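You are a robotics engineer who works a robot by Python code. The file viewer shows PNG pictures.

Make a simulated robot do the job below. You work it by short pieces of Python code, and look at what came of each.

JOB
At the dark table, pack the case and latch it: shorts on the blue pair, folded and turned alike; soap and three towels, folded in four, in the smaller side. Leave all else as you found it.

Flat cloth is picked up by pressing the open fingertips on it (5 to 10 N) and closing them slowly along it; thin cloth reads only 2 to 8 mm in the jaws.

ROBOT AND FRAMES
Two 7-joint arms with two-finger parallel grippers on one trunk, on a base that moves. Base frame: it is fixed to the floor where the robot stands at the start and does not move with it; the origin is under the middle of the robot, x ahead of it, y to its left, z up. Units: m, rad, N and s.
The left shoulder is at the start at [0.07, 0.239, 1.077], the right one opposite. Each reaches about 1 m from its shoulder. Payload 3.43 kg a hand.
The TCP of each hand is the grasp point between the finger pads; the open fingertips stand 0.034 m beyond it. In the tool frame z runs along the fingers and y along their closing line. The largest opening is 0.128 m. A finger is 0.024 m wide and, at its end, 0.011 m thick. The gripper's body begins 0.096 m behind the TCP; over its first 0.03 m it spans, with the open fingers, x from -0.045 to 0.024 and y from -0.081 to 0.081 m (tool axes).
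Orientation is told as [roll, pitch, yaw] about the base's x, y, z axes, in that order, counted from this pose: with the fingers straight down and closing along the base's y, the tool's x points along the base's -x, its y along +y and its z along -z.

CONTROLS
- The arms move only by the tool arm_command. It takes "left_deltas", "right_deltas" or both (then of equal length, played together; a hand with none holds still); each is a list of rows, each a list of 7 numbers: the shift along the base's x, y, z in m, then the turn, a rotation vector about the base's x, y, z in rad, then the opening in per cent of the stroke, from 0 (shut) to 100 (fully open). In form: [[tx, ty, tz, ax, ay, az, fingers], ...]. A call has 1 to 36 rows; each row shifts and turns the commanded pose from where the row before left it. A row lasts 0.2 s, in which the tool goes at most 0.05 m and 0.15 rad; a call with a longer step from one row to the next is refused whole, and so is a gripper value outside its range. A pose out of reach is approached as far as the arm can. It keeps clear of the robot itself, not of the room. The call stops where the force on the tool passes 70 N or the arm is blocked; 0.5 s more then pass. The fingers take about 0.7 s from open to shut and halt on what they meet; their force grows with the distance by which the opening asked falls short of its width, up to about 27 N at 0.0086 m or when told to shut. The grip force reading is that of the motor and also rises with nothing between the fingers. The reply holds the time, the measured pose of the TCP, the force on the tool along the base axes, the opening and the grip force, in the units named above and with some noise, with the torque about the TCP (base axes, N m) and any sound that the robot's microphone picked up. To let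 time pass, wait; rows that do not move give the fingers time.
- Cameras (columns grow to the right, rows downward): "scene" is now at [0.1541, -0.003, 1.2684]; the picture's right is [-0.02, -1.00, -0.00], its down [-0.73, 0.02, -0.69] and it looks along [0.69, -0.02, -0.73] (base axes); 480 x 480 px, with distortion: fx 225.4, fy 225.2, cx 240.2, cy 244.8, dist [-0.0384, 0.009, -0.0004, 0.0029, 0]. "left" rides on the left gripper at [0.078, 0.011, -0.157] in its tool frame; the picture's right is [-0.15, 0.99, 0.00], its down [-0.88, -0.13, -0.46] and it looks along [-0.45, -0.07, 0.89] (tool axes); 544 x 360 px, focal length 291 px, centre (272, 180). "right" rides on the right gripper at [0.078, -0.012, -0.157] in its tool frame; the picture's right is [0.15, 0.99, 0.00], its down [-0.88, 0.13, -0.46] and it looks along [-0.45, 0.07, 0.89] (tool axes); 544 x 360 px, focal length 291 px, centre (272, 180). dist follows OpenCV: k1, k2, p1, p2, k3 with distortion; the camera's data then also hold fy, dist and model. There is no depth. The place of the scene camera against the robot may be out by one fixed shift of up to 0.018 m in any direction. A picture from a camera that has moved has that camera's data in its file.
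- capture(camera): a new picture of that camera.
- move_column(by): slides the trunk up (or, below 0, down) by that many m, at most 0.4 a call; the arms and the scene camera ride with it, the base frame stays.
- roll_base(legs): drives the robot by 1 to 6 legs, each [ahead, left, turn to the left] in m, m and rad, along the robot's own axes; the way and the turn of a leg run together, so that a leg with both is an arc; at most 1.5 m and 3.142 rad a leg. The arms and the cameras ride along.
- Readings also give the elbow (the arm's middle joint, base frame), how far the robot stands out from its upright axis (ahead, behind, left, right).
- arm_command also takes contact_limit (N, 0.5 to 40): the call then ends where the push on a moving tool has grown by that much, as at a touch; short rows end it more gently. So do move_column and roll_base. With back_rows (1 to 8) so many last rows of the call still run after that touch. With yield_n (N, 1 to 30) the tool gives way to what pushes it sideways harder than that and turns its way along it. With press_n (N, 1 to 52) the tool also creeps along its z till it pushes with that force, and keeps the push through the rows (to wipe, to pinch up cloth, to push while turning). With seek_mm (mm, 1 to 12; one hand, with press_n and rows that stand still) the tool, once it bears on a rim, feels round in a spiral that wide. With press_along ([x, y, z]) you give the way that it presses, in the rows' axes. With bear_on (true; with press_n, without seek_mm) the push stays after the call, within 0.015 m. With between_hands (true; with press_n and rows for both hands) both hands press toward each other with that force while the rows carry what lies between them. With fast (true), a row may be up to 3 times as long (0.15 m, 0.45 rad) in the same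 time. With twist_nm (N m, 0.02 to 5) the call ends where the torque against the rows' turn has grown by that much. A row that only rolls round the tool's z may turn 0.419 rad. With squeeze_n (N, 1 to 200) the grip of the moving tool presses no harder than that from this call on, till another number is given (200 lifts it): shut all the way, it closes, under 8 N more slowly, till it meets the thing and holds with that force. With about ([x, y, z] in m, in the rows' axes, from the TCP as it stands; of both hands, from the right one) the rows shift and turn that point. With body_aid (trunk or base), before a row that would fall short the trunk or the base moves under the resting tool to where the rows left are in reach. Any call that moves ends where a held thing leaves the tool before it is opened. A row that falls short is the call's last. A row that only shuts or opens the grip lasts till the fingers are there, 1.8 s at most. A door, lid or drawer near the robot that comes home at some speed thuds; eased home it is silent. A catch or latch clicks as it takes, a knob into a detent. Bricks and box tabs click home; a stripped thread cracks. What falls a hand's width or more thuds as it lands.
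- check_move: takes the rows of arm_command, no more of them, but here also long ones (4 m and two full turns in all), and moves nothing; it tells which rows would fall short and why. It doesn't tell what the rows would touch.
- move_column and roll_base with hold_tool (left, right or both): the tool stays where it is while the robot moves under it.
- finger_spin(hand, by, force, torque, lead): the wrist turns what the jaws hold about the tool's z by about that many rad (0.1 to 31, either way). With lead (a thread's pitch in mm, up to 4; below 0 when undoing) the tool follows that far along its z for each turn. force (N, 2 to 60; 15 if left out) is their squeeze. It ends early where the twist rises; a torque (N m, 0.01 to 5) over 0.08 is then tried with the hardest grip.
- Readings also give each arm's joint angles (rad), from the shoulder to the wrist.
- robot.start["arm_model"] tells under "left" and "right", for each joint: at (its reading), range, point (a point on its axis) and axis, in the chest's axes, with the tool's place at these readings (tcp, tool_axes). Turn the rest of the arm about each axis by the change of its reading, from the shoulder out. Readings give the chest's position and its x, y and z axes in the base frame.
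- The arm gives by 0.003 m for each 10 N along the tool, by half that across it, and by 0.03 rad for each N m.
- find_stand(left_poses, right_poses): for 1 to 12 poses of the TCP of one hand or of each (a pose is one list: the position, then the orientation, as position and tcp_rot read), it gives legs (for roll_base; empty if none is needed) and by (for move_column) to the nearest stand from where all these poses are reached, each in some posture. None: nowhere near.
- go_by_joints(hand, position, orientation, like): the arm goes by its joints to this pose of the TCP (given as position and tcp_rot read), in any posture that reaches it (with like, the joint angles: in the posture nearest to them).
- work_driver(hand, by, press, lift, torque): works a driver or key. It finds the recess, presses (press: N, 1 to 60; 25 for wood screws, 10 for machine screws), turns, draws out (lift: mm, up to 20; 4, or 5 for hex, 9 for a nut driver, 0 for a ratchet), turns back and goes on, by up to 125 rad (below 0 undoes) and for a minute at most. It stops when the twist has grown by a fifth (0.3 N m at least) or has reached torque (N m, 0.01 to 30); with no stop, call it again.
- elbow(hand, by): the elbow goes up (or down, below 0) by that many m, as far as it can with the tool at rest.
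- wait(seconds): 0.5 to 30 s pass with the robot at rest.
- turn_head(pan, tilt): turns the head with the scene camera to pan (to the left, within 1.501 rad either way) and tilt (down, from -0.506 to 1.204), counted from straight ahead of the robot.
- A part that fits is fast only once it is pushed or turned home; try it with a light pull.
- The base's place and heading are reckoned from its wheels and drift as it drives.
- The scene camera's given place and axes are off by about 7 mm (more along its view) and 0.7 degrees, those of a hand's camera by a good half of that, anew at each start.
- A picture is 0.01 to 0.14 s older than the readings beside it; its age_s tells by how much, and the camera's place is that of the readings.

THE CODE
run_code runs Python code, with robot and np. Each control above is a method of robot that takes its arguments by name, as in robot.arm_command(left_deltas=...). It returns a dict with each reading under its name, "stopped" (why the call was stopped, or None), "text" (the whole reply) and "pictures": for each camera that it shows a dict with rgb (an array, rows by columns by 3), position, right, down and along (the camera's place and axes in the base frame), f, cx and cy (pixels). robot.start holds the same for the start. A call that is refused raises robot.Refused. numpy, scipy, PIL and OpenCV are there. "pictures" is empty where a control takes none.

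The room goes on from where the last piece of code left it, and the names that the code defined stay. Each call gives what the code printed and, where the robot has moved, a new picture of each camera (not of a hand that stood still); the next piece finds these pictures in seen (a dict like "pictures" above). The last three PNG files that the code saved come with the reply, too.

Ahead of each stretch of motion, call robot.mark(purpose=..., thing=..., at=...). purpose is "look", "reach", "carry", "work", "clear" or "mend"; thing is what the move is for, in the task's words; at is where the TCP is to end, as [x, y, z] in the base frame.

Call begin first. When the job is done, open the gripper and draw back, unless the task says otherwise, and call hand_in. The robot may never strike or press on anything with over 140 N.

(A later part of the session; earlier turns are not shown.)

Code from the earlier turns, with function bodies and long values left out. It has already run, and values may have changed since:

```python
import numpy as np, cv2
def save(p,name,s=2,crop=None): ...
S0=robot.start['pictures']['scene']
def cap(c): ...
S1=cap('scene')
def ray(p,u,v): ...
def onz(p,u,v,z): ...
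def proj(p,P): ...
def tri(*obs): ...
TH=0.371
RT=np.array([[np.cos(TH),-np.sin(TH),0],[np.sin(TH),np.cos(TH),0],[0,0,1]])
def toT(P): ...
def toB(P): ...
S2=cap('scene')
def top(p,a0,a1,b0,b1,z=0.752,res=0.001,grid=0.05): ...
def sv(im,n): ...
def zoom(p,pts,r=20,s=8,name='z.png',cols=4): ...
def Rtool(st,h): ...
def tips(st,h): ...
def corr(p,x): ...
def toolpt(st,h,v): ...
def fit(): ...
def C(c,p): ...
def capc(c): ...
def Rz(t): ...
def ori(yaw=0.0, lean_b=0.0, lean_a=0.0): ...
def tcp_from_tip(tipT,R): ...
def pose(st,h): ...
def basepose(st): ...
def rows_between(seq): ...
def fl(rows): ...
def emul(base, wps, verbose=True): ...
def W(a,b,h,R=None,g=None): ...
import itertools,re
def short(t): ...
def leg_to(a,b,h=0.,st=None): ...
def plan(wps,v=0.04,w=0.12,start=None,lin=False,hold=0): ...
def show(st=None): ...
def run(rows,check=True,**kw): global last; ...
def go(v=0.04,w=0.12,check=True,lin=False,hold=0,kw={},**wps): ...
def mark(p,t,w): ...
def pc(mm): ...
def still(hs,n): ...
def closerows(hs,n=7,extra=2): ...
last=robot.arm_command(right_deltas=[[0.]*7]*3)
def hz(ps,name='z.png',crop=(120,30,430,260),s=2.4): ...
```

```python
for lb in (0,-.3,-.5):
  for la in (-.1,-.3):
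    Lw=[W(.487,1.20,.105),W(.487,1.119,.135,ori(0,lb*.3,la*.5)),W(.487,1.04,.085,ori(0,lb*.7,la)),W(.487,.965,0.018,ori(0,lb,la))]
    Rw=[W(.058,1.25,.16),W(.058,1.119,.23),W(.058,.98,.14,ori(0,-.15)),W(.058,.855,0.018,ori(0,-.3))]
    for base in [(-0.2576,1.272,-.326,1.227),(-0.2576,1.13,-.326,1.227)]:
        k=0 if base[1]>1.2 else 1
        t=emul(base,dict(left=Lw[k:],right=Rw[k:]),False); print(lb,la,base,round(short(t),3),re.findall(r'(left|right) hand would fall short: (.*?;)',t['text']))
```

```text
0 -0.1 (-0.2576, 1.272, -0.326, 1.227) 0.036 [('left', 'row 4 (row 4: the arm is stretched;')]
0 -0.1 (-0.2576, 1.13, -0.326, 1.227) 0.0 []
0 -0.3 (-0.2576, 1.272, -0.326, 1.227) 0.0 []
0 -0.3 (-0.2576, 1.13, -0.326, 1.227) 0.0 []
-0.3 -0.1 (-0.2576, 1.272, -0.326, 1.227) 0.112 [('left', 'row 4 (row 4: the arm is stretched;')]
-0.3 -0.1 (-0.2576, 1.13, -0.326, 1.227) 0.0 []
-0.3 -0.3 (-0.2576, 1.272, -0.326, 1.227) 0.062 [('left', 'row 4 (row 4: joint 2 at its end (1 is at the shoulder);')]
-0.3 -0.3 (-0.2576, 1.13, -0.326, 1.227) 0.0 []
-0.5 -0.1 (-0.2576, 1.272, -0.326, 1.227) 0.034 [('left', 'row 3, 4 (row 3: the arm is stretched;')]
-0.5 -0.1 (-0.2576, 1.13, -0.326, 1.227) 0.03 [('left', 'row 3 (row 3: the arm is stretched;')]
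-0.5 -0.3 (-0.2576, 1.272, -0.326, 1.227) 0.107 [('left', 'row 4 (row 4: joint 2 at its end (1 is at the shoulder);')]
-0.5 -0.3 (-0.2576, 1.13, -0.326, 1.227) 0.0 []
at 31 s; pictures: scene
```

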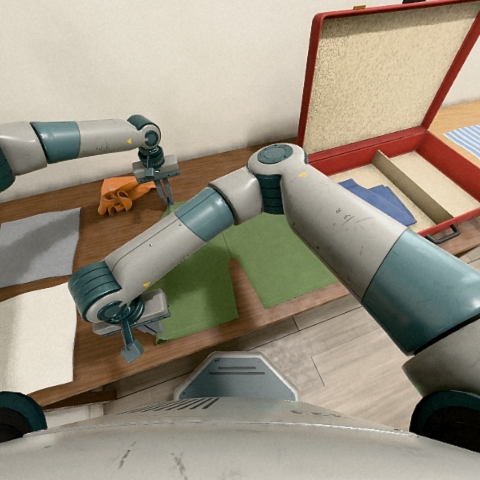

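```python
go(v=0.025,left=[W(.487,1.195,.12,ori(0,-.1,-.1))],right=[W(.058,1.205,.215)]); show()
o,th=basepose(last); oT=toT(o)
last=robot.roll_base(legs=[leg_to(oT[0],oT[1]-0.152,th-TH)]); show()
go(v=0.025,left=[W(.487,1.01,.075,ori(0,-.3,-.2)),W(.487,.975,.03,ori(0,-.45,-.25))],right=[W(.058,.95,.135,ori(0,-.15)),W(.058,.865,.035,ori(0,-.3))]); show()
S=capc('scene');L=capc('left');R=capc('right')
sv(top(S,-0.05,0.65,0.7,1.4,z=.764,res=0.0008,grid=0.05),'t2.png')
hz([L,R],crop=(60,0,500,280),s=1.8)
```

```text
left tip [0.4879 1.1948 0.1198] F [-0.2071  0.2952 -0.6   ] w 0.0085 g 24.8 elb [0.32 1.46 1.23] q [1.59, 0.367, -1.84, 1.286, -1.614, 1.393, -1.88]
right tip [0.0582 1.2047 0.2151] F [ 0.145   0.3728 -0.5   ] w 0.0024 g 27.0 elb [0.14 0.88 1.24] q [1.597, 0.098, -1.536, 2.347, -1.536, 1.581, -1.216]
base [-0.2576  1.2719  1.2269] -0.326 stopped None t 33.5 {}
left tip [0.4864 1.0419 0.1199] F [-0.0051  0.5385  0.4   ] w 0.0085 g 24.7 elb [0.32 1.31 1.23] q [1.59, 0.368, -1.84, 1.288, -1.616, 1.391, -1.878]
right tip [0.0567 1.0525 0.2153] F [ 0.9268  0.1759 -0.2   ] w 0.0024 g 26.7 elb [0.14 0.73 1.24] q [1.599, 0.094, -1.538, 2.342, -1.531, 1.585, -1.218]
base [-0.2565  1.1216  1.2269] -0.327 stopped None t 35.7 {}
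left tip [0.4867 0.975  0.0297] F [ 0.2691 -0.9631  1.2   ] w 0.0087 g 25.1 elb [0.26 1.14 1.15] q [1.424, -0.07, -2.016, 0.773, -1.765, 1.494, -1.885]
right tip [0.058  0.8648 0.0348] F [ 0.2071 -0.2952 -0.6   ] w 0.0024 g 26.8 elb [-0.1   0.49  1.11] q [1.199, 0.862, -1.712, 2.316, -1.923, 1.162, -1.998]
base [-0.2565  1.1217  1.2273] -0.327 stopped None t 39.3 {}
at 39 s; pictures: scene, right, left, t2.png, z.png
```

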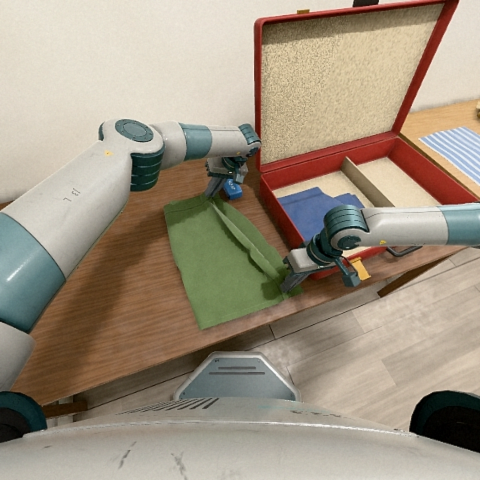

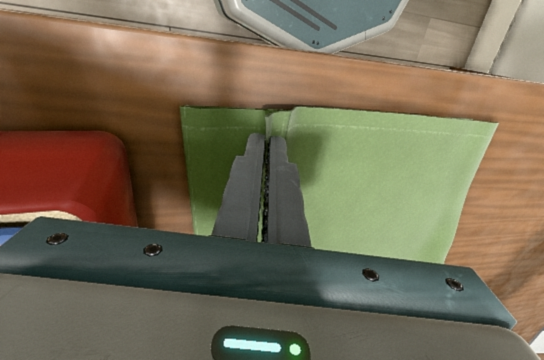

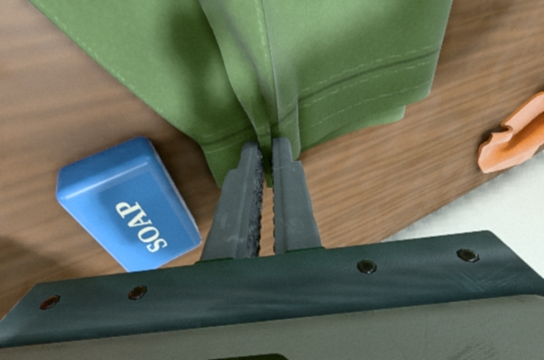

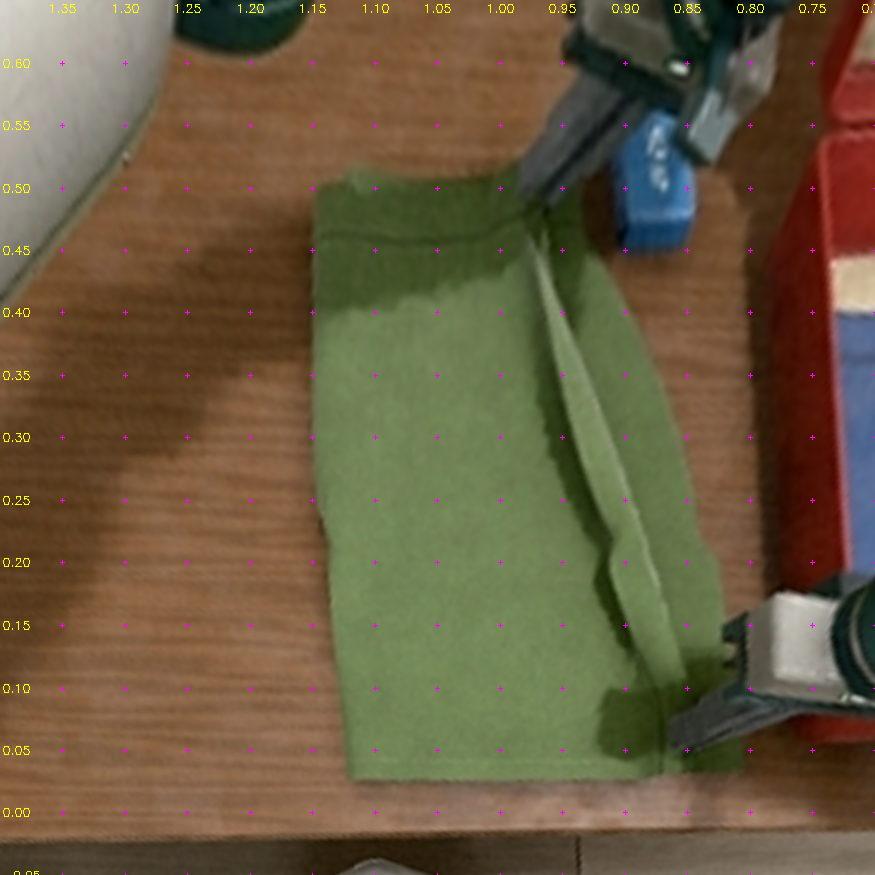

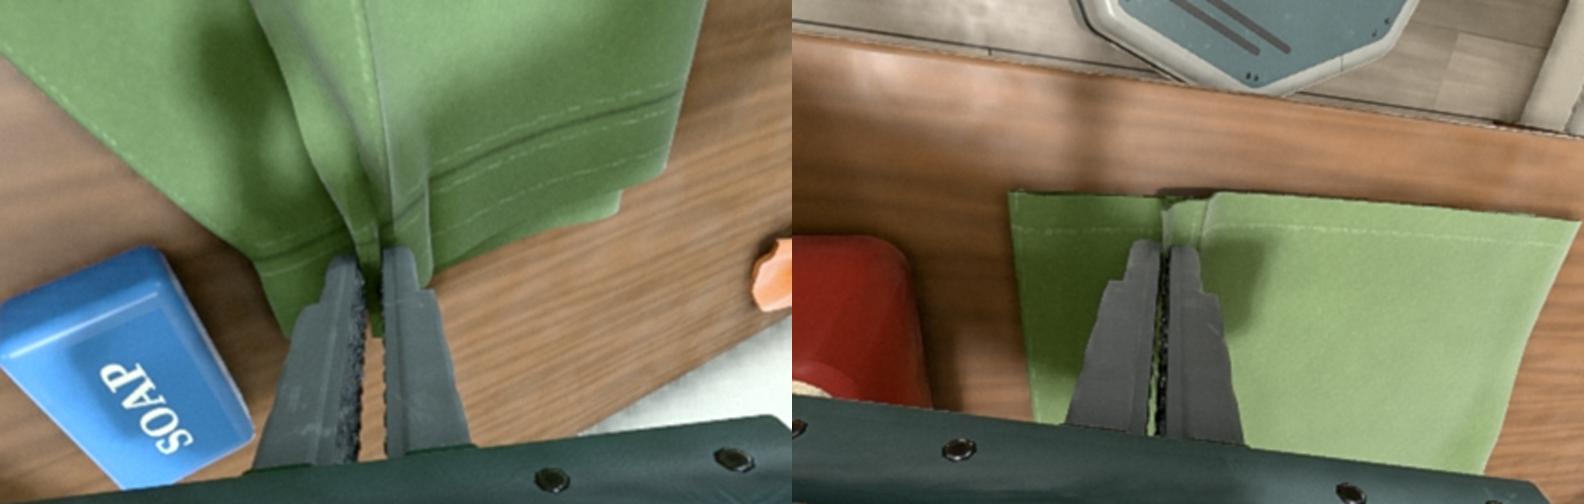

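```python
go(v=0.012,left=[W(.49,.948,.028,ori(0,-.45,-.25))],right=[W(.06,.832,.025,ori(0,-.3))]); show()
S=capc('scene');L=capc('left');R=capc('right')
sv(np.hstack([top(p,-0.02,0.6,0.75,1.2,z=.766,res=0.0008,grid=0.05) for p in (S,L,R)]),'t2.png')
```

```text
left tip [0.4905 0.9479 0.0286] F [-0.202  -0.2433  0.9   ] w 0.0087 g 25.3 elb [0.23 1.09 1.14] q [1.379, -0.194, -2.014, 0.52, -1.756, 1.496, -2.007]
right tip [0.0602 0.832  0.025 ] F [ 1.4498 -0.1348 -0.5   ] w 0.0024 g 27.1 elb [-0.13  0.48  1.12] q [1.192, 0.932, -1.714, 2.269, -1.887, 1.124, -2.119]
base [-0.2565  1.1217  1.2273] -0.327 stopped None t 41.2 {}
at 41 s; pictures: scene, right, left, t2.png
```

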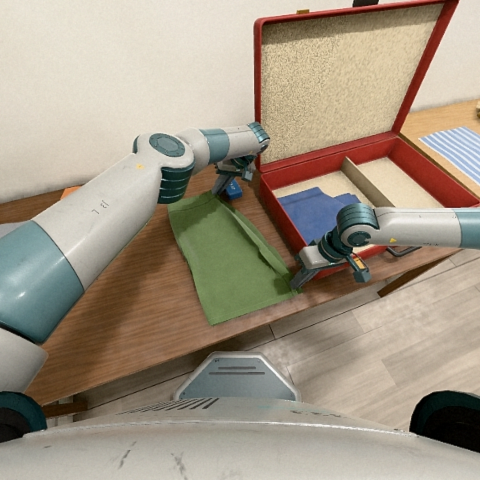

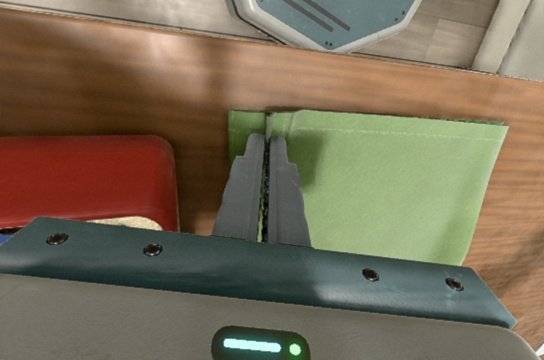

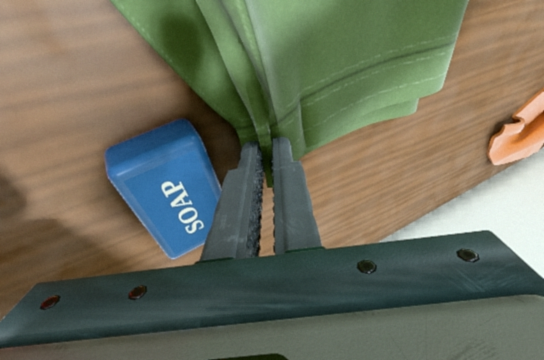

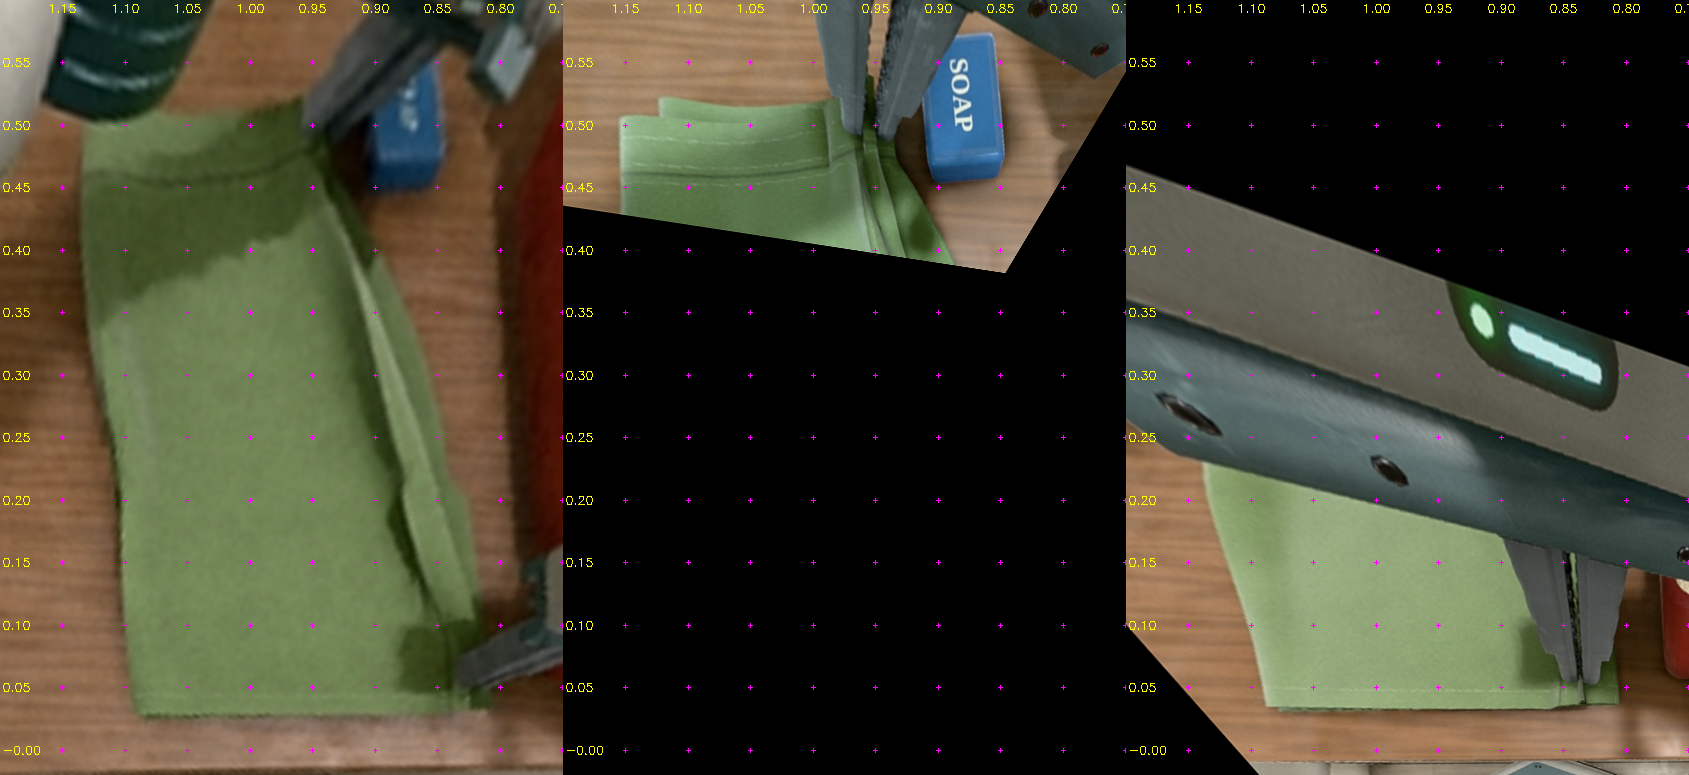

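```python
mark('clear','shorts',W(.47,.95,.14))
go(v=0.012,left=[W(.49,.946,.028,ori(0,-.45,-.25),g=pc(30))],right=[W(.06,.830,.025,ori(0,-.3),g=pc(30))],hold=2)
go(v=0.018,left=[W(.488,.93,.06,ori(0,-.3,-.25)),W(.47,.94,.14,ori(0,0,-.25))],right=[W(.06,.81,.05,ori(0,-.15)),W(.07,.81,.15,ori(0,0))]); show()
S=capc('scene');L=capc('left');R=capc('right')
sv(np.hstack([top(p,-0.02,0.6,0.75,1.2,z=.766,res=0.0008,grid=0.05) for p in (S,L,R)]),'t2.png')
```

```text
extra {'left_mean force': [1.06, 0.19, 1.05], 'right_mean force': [0.01, -0.28, -0.13]}
left tip [0.47   0.9397 0.1399] F [ 1.3877  0.5332 -0.6   ] w 0.0298 g 0.1 elb [0.31 1.26 1.24] q [1.611, 0.248, -1.831, 1.335, -1.735, 1.299, -1.676]
right tip [0.0709 0.8099 0.1502] F [ 0.4039  0.4867 -0.1   ] w 0.0304 g 0.0 elb [-0.06  0.5   1.2 ] q [1.508, 0.801, -1.667, 2.414, -1.707, 1.513, -1.848]
base [-0.2565  1.1217  1.2275] -0.327 stopped None t 44.7 {}
at 45 s; pictures: scene, right, left, t2.png
```

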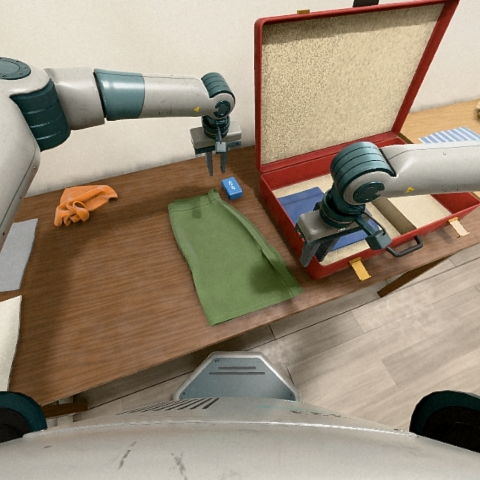

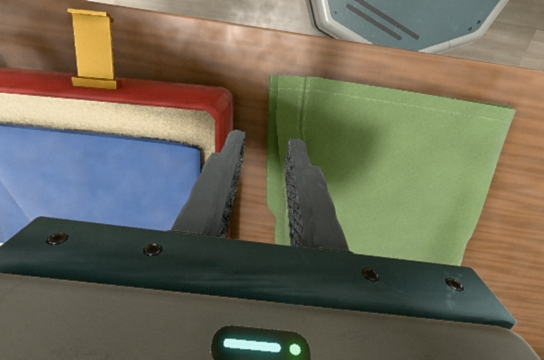

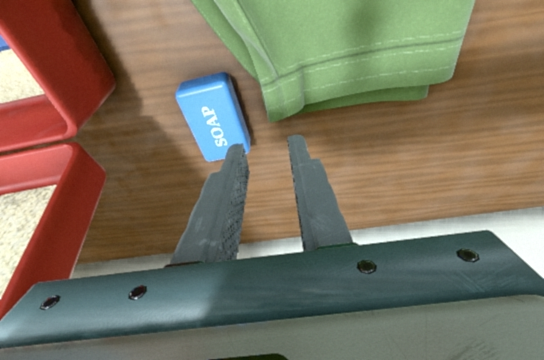

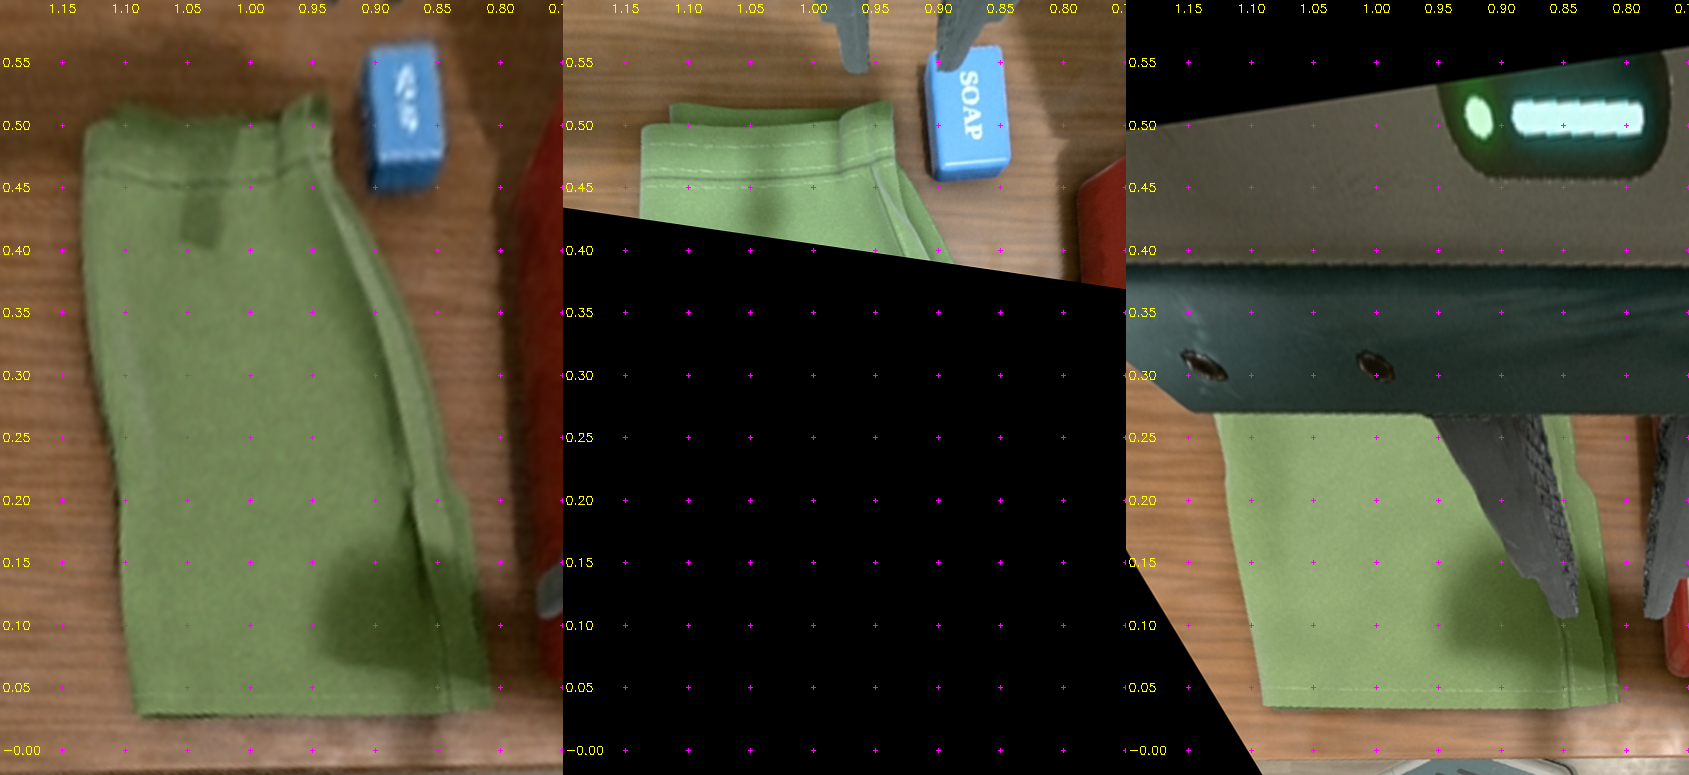

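```python
save(S,'z1.png',6,(160,180,310,330)); save(L,'z2.png',4.5,(180,0,480,140)); save(R,'z3.png',4.5,(250,60,530,270))
```

```text
at 45 s; pictures: z1.png, z2.png, z3.png
```

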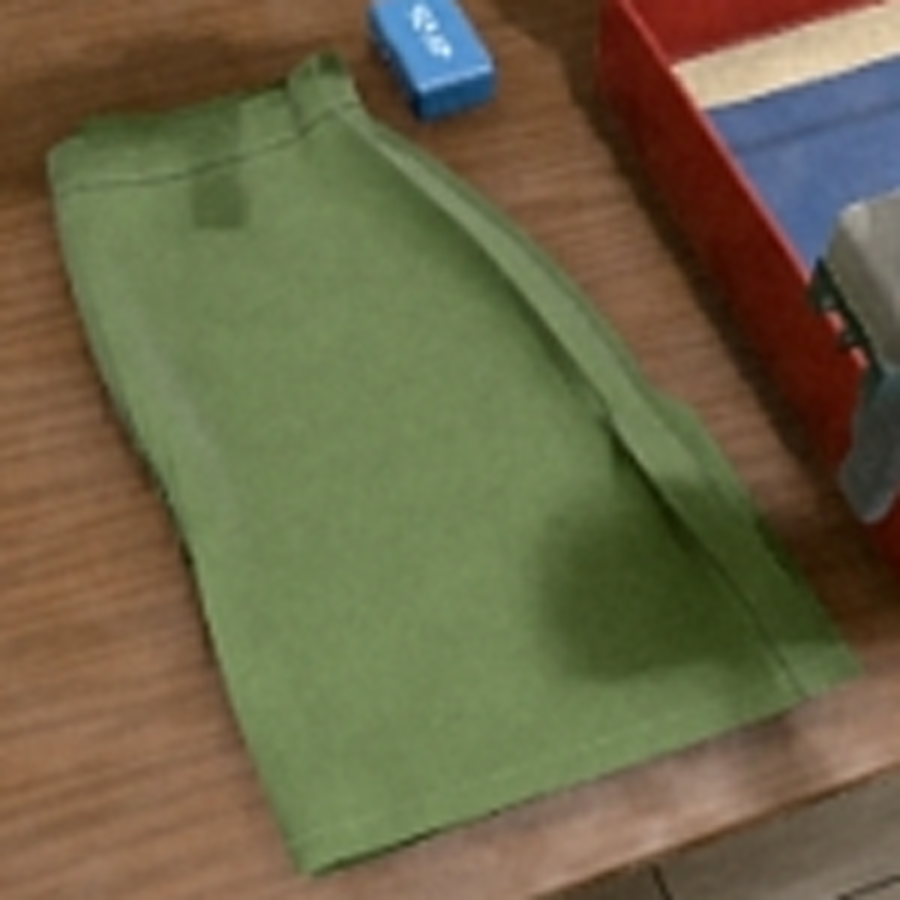

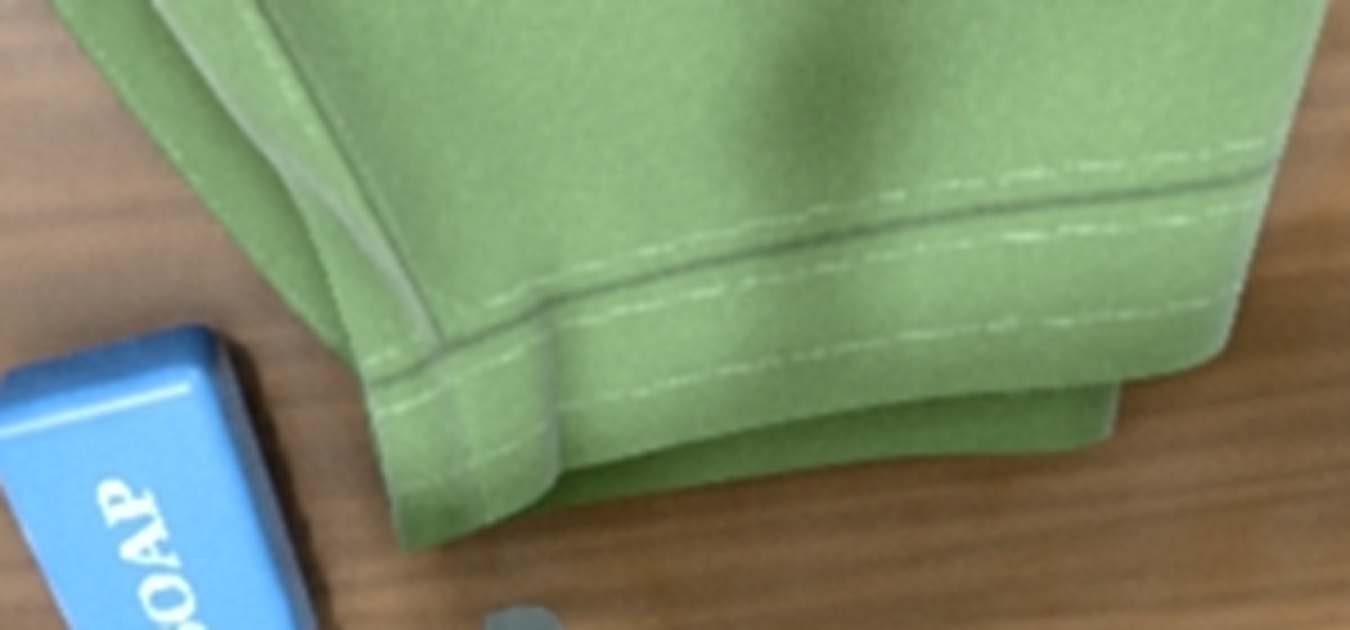

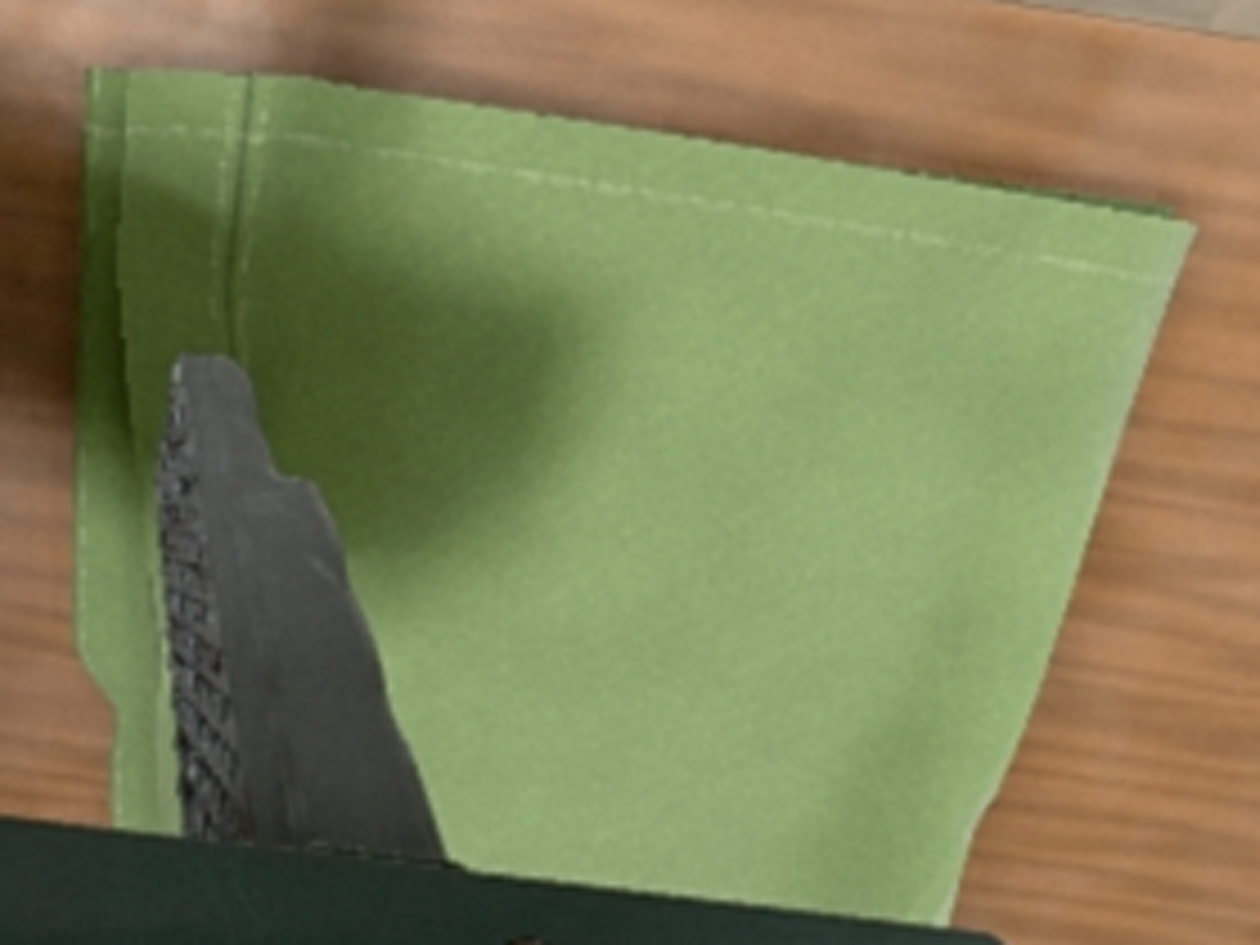

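```python
pi=np.pi
def emul2(base,wps,verbose=True):
    # as emul, but the hands' start is where they are after riding along with the base
    return emul(base,wps,verbose)
for base in [(-0.22,1.025,0,1.227),(-0.20,1.025,0,1.19)]:
  for lo in (0,0.06):
    Lw=[W(.42,1.15,.2,ori(1.7)),W(.46,1.15,.16,ori(3.2)),W(.49,1.095,.08,ori(-pi/2,lo,.1)),W(.49,1.095,0.003,ori(-pi/2,lo,.1)),W(.47,1.095,0.003,ori(-pi/2,lo,.2)),W(.36,1.095,.2,ori(-pi/2,lo,0)),W(.34,1.095,.35,ori(-pi/2,lo,-.3))]
    Rw=[W(.25,.85,.2,ori(-1.4)),W(.36,.88,.16,ori(-3.1)),W(.49,.955,.08,ori(pi/2,-lo,.1)),W(.49,.955,0.003,ori(pi/2,-lo,.1)),W(.47,.955,0.003,ori(pi/2,-lo,.2)),W(.36,.955,.2,ori(pi/2,-lo,0)),W(.34,.955,.35,ori(pi/2,-lo,-.3))]
    emul(base,dict(left=Lw,right=Rw))
# lid
S2c=C('scene',S2)
zoom(None,[(S2c,357,77),(S,255,20),(S2c,327,194),(S,256,167),(S2c,362,301),(S,318,280),(S0,219,18),(S,460,0)])
```

```text
(-0.22, 1.025, 0, 1.227) every row is in reach
(-0.22, 1.025, 0, 1.227) every row is in reach
(-0.2, 1.025, 0, 1.19) every row is in reach
(-0.2, 1.025, 0, 1.19) every row is in reach
at 45 s; pictures: scene, z.png
```

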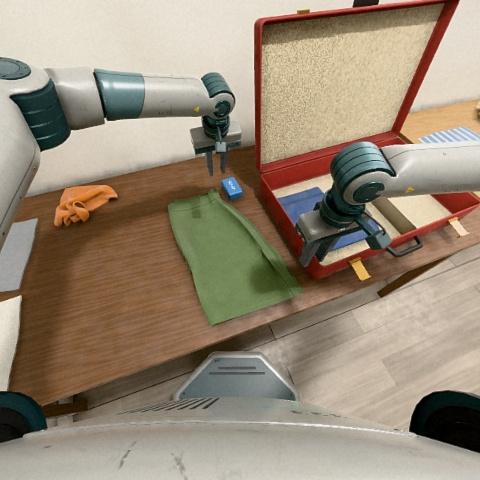

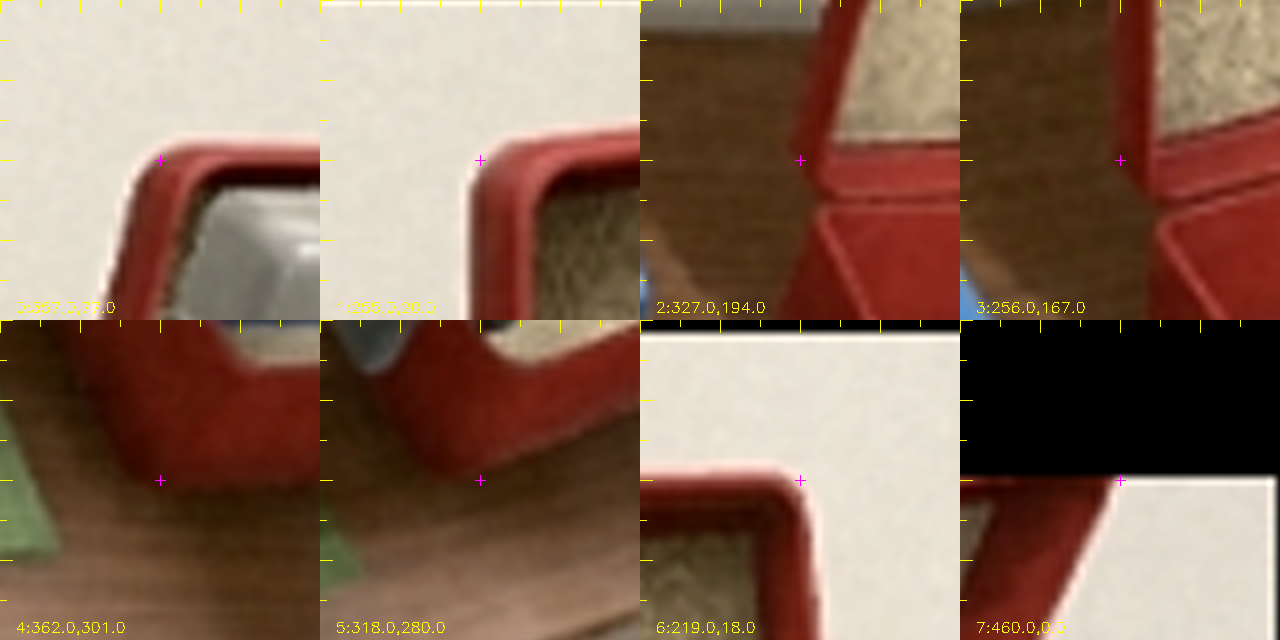

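```python
S5=S; S0c=C('scene',S0); S1c=C('scene',S1)
def T3(*o):
    X,e=tri(*o); return toT(X),e
print('lid top left',T3((S2c,360,78.5),(S5,261.5,22.5)))
print('rim back left',T3((S2c,329.5,200.5),(S5,261.5,175),(S0c,59,187.5)))
print('lid top right',T3((S0c,216,20),(S5,457,0)))
for n,(p,u,v) in dict(FL=(S0c,48,274),FR=(S0c,282,201.5),BL=(S0c,59,187.5),BR=(S0c,231,150.5)).items(): print(n,toT(onz(p,u,v,0.852)))
sv(np.hstack([top(p,0,0.6,0.05,0.85,z=.852,res=0.001,grid=0.05) for p in (S0c,S5)]),'t2.png')
```

```text
lid top left (array([0.5617, 0.7738, 1.2304]), [0.0019, 0.0019])
rim back left (array([0.4451, 0.7848, 0.8543]), [0.0023, 0.0011, 0.0015])
lid top right (array([0.5644, 0.1635, 1.2363]), [0.0013, 0.0013])
FL [0.0577 0.7635 0.852 ]
FR [0.0913 0.1351 0.852 ]
BL [0.4464 0.7859 0.852 ]
BR [0.4718 0.1561 0.852 ]
at 45 s; pictures: t2.png
```

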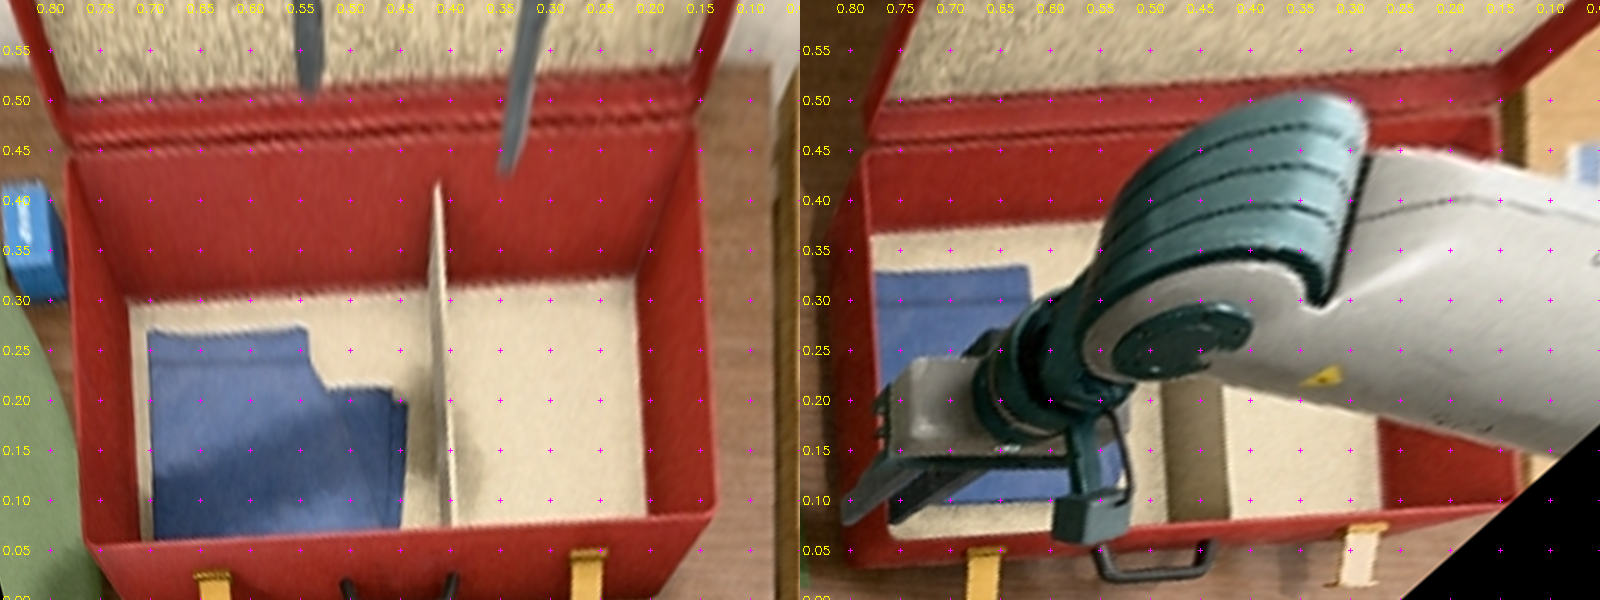

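```python
mark('reach','shorts',W(.49,1.095,0))
last=robot.roll_base(legs=[leg_to(-0.22,1.025,0)]); show()
g=pc(56)
Lw=[W(.49,1.14,.15,ori(1.8)),W(.48,1.16,.14,ori(3.3)),W(.485,1.098,.075,ori(-pi/2,0.03,.1),g)]
Rw=[W(.27,.87,.16,ori(-1.35)),W(.36,.90,.15,ori(-3.05)),W(.485,.957,.075,ori(pi/2,-0.03,.1),g)]
go(w=0.145,left=Lw,right=Rw); show()
L=capc('left');R=capc('right')
sv(np.hstack([top(p,0.38,0.58,0.88,1.18,z=.766,res=0.0004,grid=0.02) for p in (L,R)]),'t2.png')
```

```text
left tip [0.5253 1.0903 0.1398] F [ 0.8492  0.528  -0.2   ] w 0.0298 g 0.1 elb [0.27 1.34 1.24] q [1.611, 0.246, -1.831, 1.335, -1.735, 1.299, -1.676]
right tip [0.1901 0.8375 0.1503] F [-0.2071  0.2952  0.3   ] w 0.0304 g 0.1 elb [0.17 0.5  1.2 ] q [1.508, 0.801, -1.667, 2.414, -1.707, 1.513, -1.848]
base [-0.2218  1.0236  1.2275] 0.005 stopped None t 46.9 {}
left tip [0.4845 1.0982 0.0752] F [-0.0051  0.5385  0.    ] w 0.0568 g 0.0 elb [0.27 1.33 1.19] q [1.487, 0.227, -1.787, 1.087, -1.435, 1.368, 2.405]
right tip [0.4852 0.9581 0.075 ] F [-0.3832 -0.7093 -0.2   ] w 0.0559 g 0.1 elb [0.26 0.72 1.13] q [1.337, 0.243, -1.471, 1.101, -1.7, 1.543, 2.429]
base [-0.2218  1.0235  1.2282] 0.005 stopped None t 55.3 {}
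at 55 s; pictures: scene, right, left, t2.png
```

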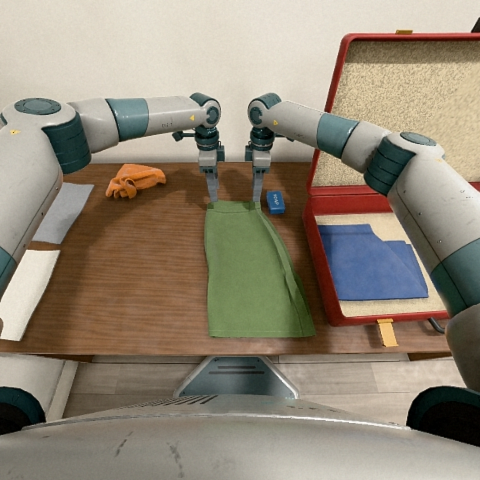

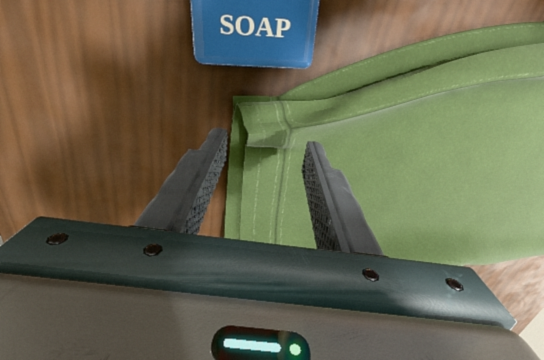

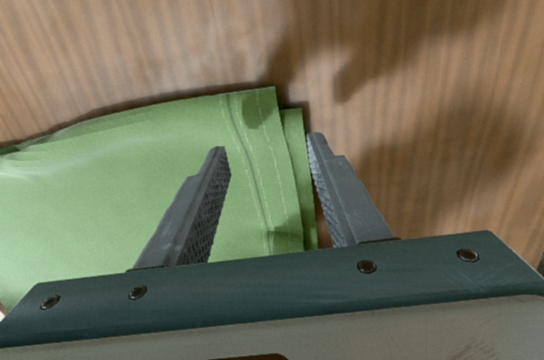

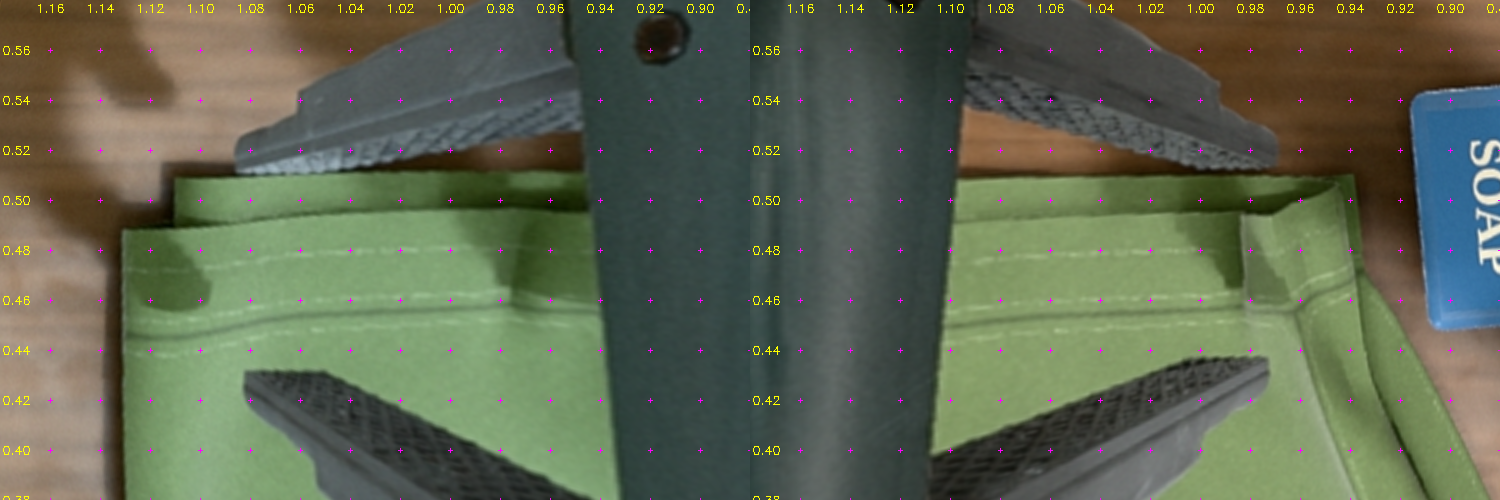

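```python
def sweepW(af,b,h,w,th,yaw,lb=0):
    R=ori(yaw,lb,th)
    return W(af-w/2*np.cos(th),b,h+w/2*np.sin(th),R,pc(w*1000))
go(v=0.02,left=[sweepW(.517,1.094,.009,.052,.13,-pi/2,.02)],right=[sweepW(.517,.958,.009,.052,.13,pi/2,-.02)]); show()
mark('work','shorts',W(.47,1.094,0))
run(still(['left','right'],6),check=False,press_n=7); show()
for h in ('left','right'): print(h,np.array(last[h+'_moment'])@RT)
hz([capc('left'),capc('right')])
```

```text
left tip [0.4914 1.0936 0.0132] F [0.1088 0.2796 1.1   ] w 0.0537 g 0.5 elb [0.27 1.3  1.14] q [1.393, 0.154, -1.803, 0.915, -1.452, 1.326, 2.318]
right tip [0.4914 0.9577 0.0124] F [ 0.3003 -0.3314  0.3   ] w 0.0529 g 0.0 elb [0.26 0.75 1.1 ] q [1.271, 0.166, -1.499, 0.909, -1.719, 1.487, 2.313]
base [-0.2218  1.0235  1.2282] 0.005 stopped None t 56.6 {}
extra {'left_mean force': [-0.01, -0.76, 2.98], 'right_mean force': [-0.76, -0.68, 5.18]}
left tip [0.4897 1.0932 0.0083] F [-0.4869 -1.5274  4.    ] w 0.0508 g 0.1 elb [0.27 1.3  1.14] q [1.382, 0.147, -1.803, 0.899, -1.452, 1.325, 2.309]
right tip [0.4907 0.958  0.0077] F [-1.7242 -0.2949  7.1   ] w 0.0525 g 0.0 elb [0.26 0.75 1.1 ] q [1.264, 0.164, -1.503, 0.906, -1.728, 1.475, 2.316]
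base [-0.2219  1.0235  1.2282] 0.005 stopped None t 58.3 {}
left [0.1072 0.0549 0.01  ]
right [-0.13   -0.1962 -0.03  ]
at 58 s; pictures: scene, right, left, z.png
```

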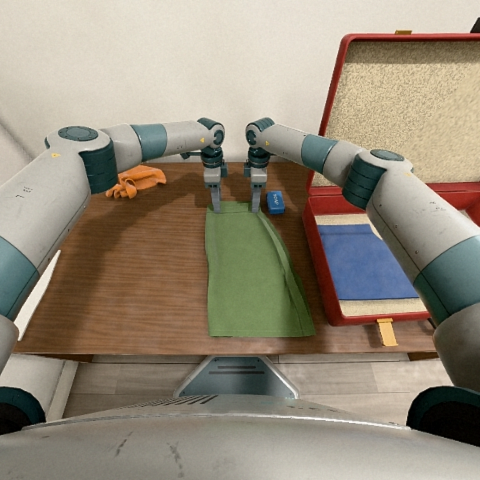

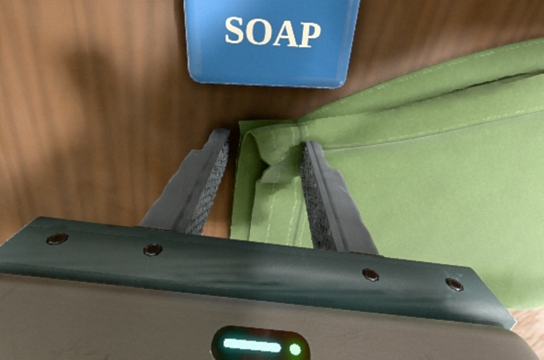

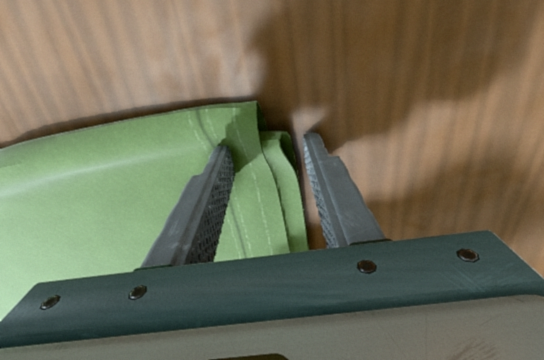

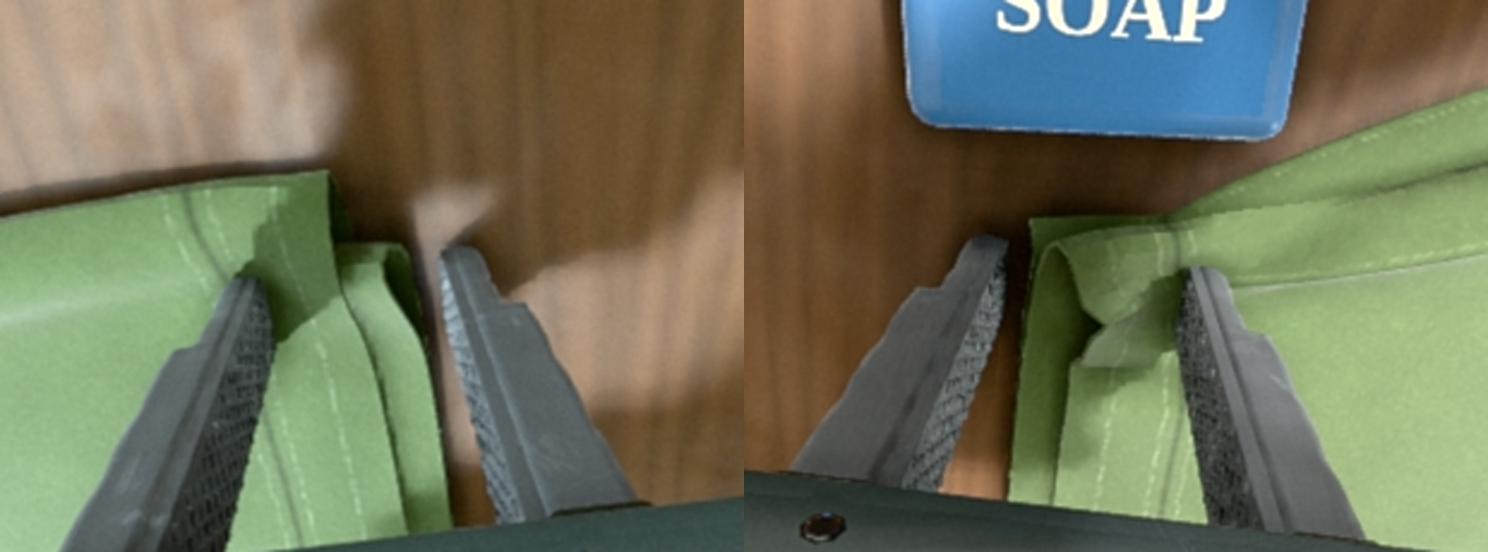

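```python
def sweeprows(w0,w1,th0,th1,yaw,lb,n=10,pre=2,post=3,dz=0.0005):
    seq=[sweepW(w-w0,0,-dz*(w0-w)/(w0-w1),w,th,yaw,lb) for w,th in zip(np.linspace(w0,w1,n+1),np.linspace(th0,th1,n+1))]
    return [[0.]*6+[pc(w0*1000)]]*pre+fl(rows_between(seq))+[[0.]*7]*post
rw={'left':sweeprows(.052,.012,.13,.19,-pi/2,.02),'right':sweeprows(.052,.012,.13,.17,pi/2,-.02)}
run(rw,check=False,press_n=7); show()
hz([capc('left'),capc('right')])
```

```text
extra {'left_mean force': [1.57, -1.18, 6.81], 'right_mean force': [-2.37, 0.83, 7.76]}
left tip [0.4706 1.0927 0.0087] F [ 0.9991 -1.569   7.2   ] w 0.0066 g 12.1 elb [0.27 1.3  1.14] q [1.379, 0.15, -1.799, 0.913, -1.424, 1.37, 2.316]
right tip [0.4703 0.9594 0.0116] F [-2.0036  1.7451  7.9   ] w 0.0066 g 18.2 elb [0.26 0.74 1.1 ] q [1.258, 0.185, -1.494, 0.956, -1.695, 1.513, 2.34]
base [-0.2218  1.0235  1.2283] 0.005 stopped None t 66.3 {}
at 66 s; pictures: scene, right, left, z.png
```

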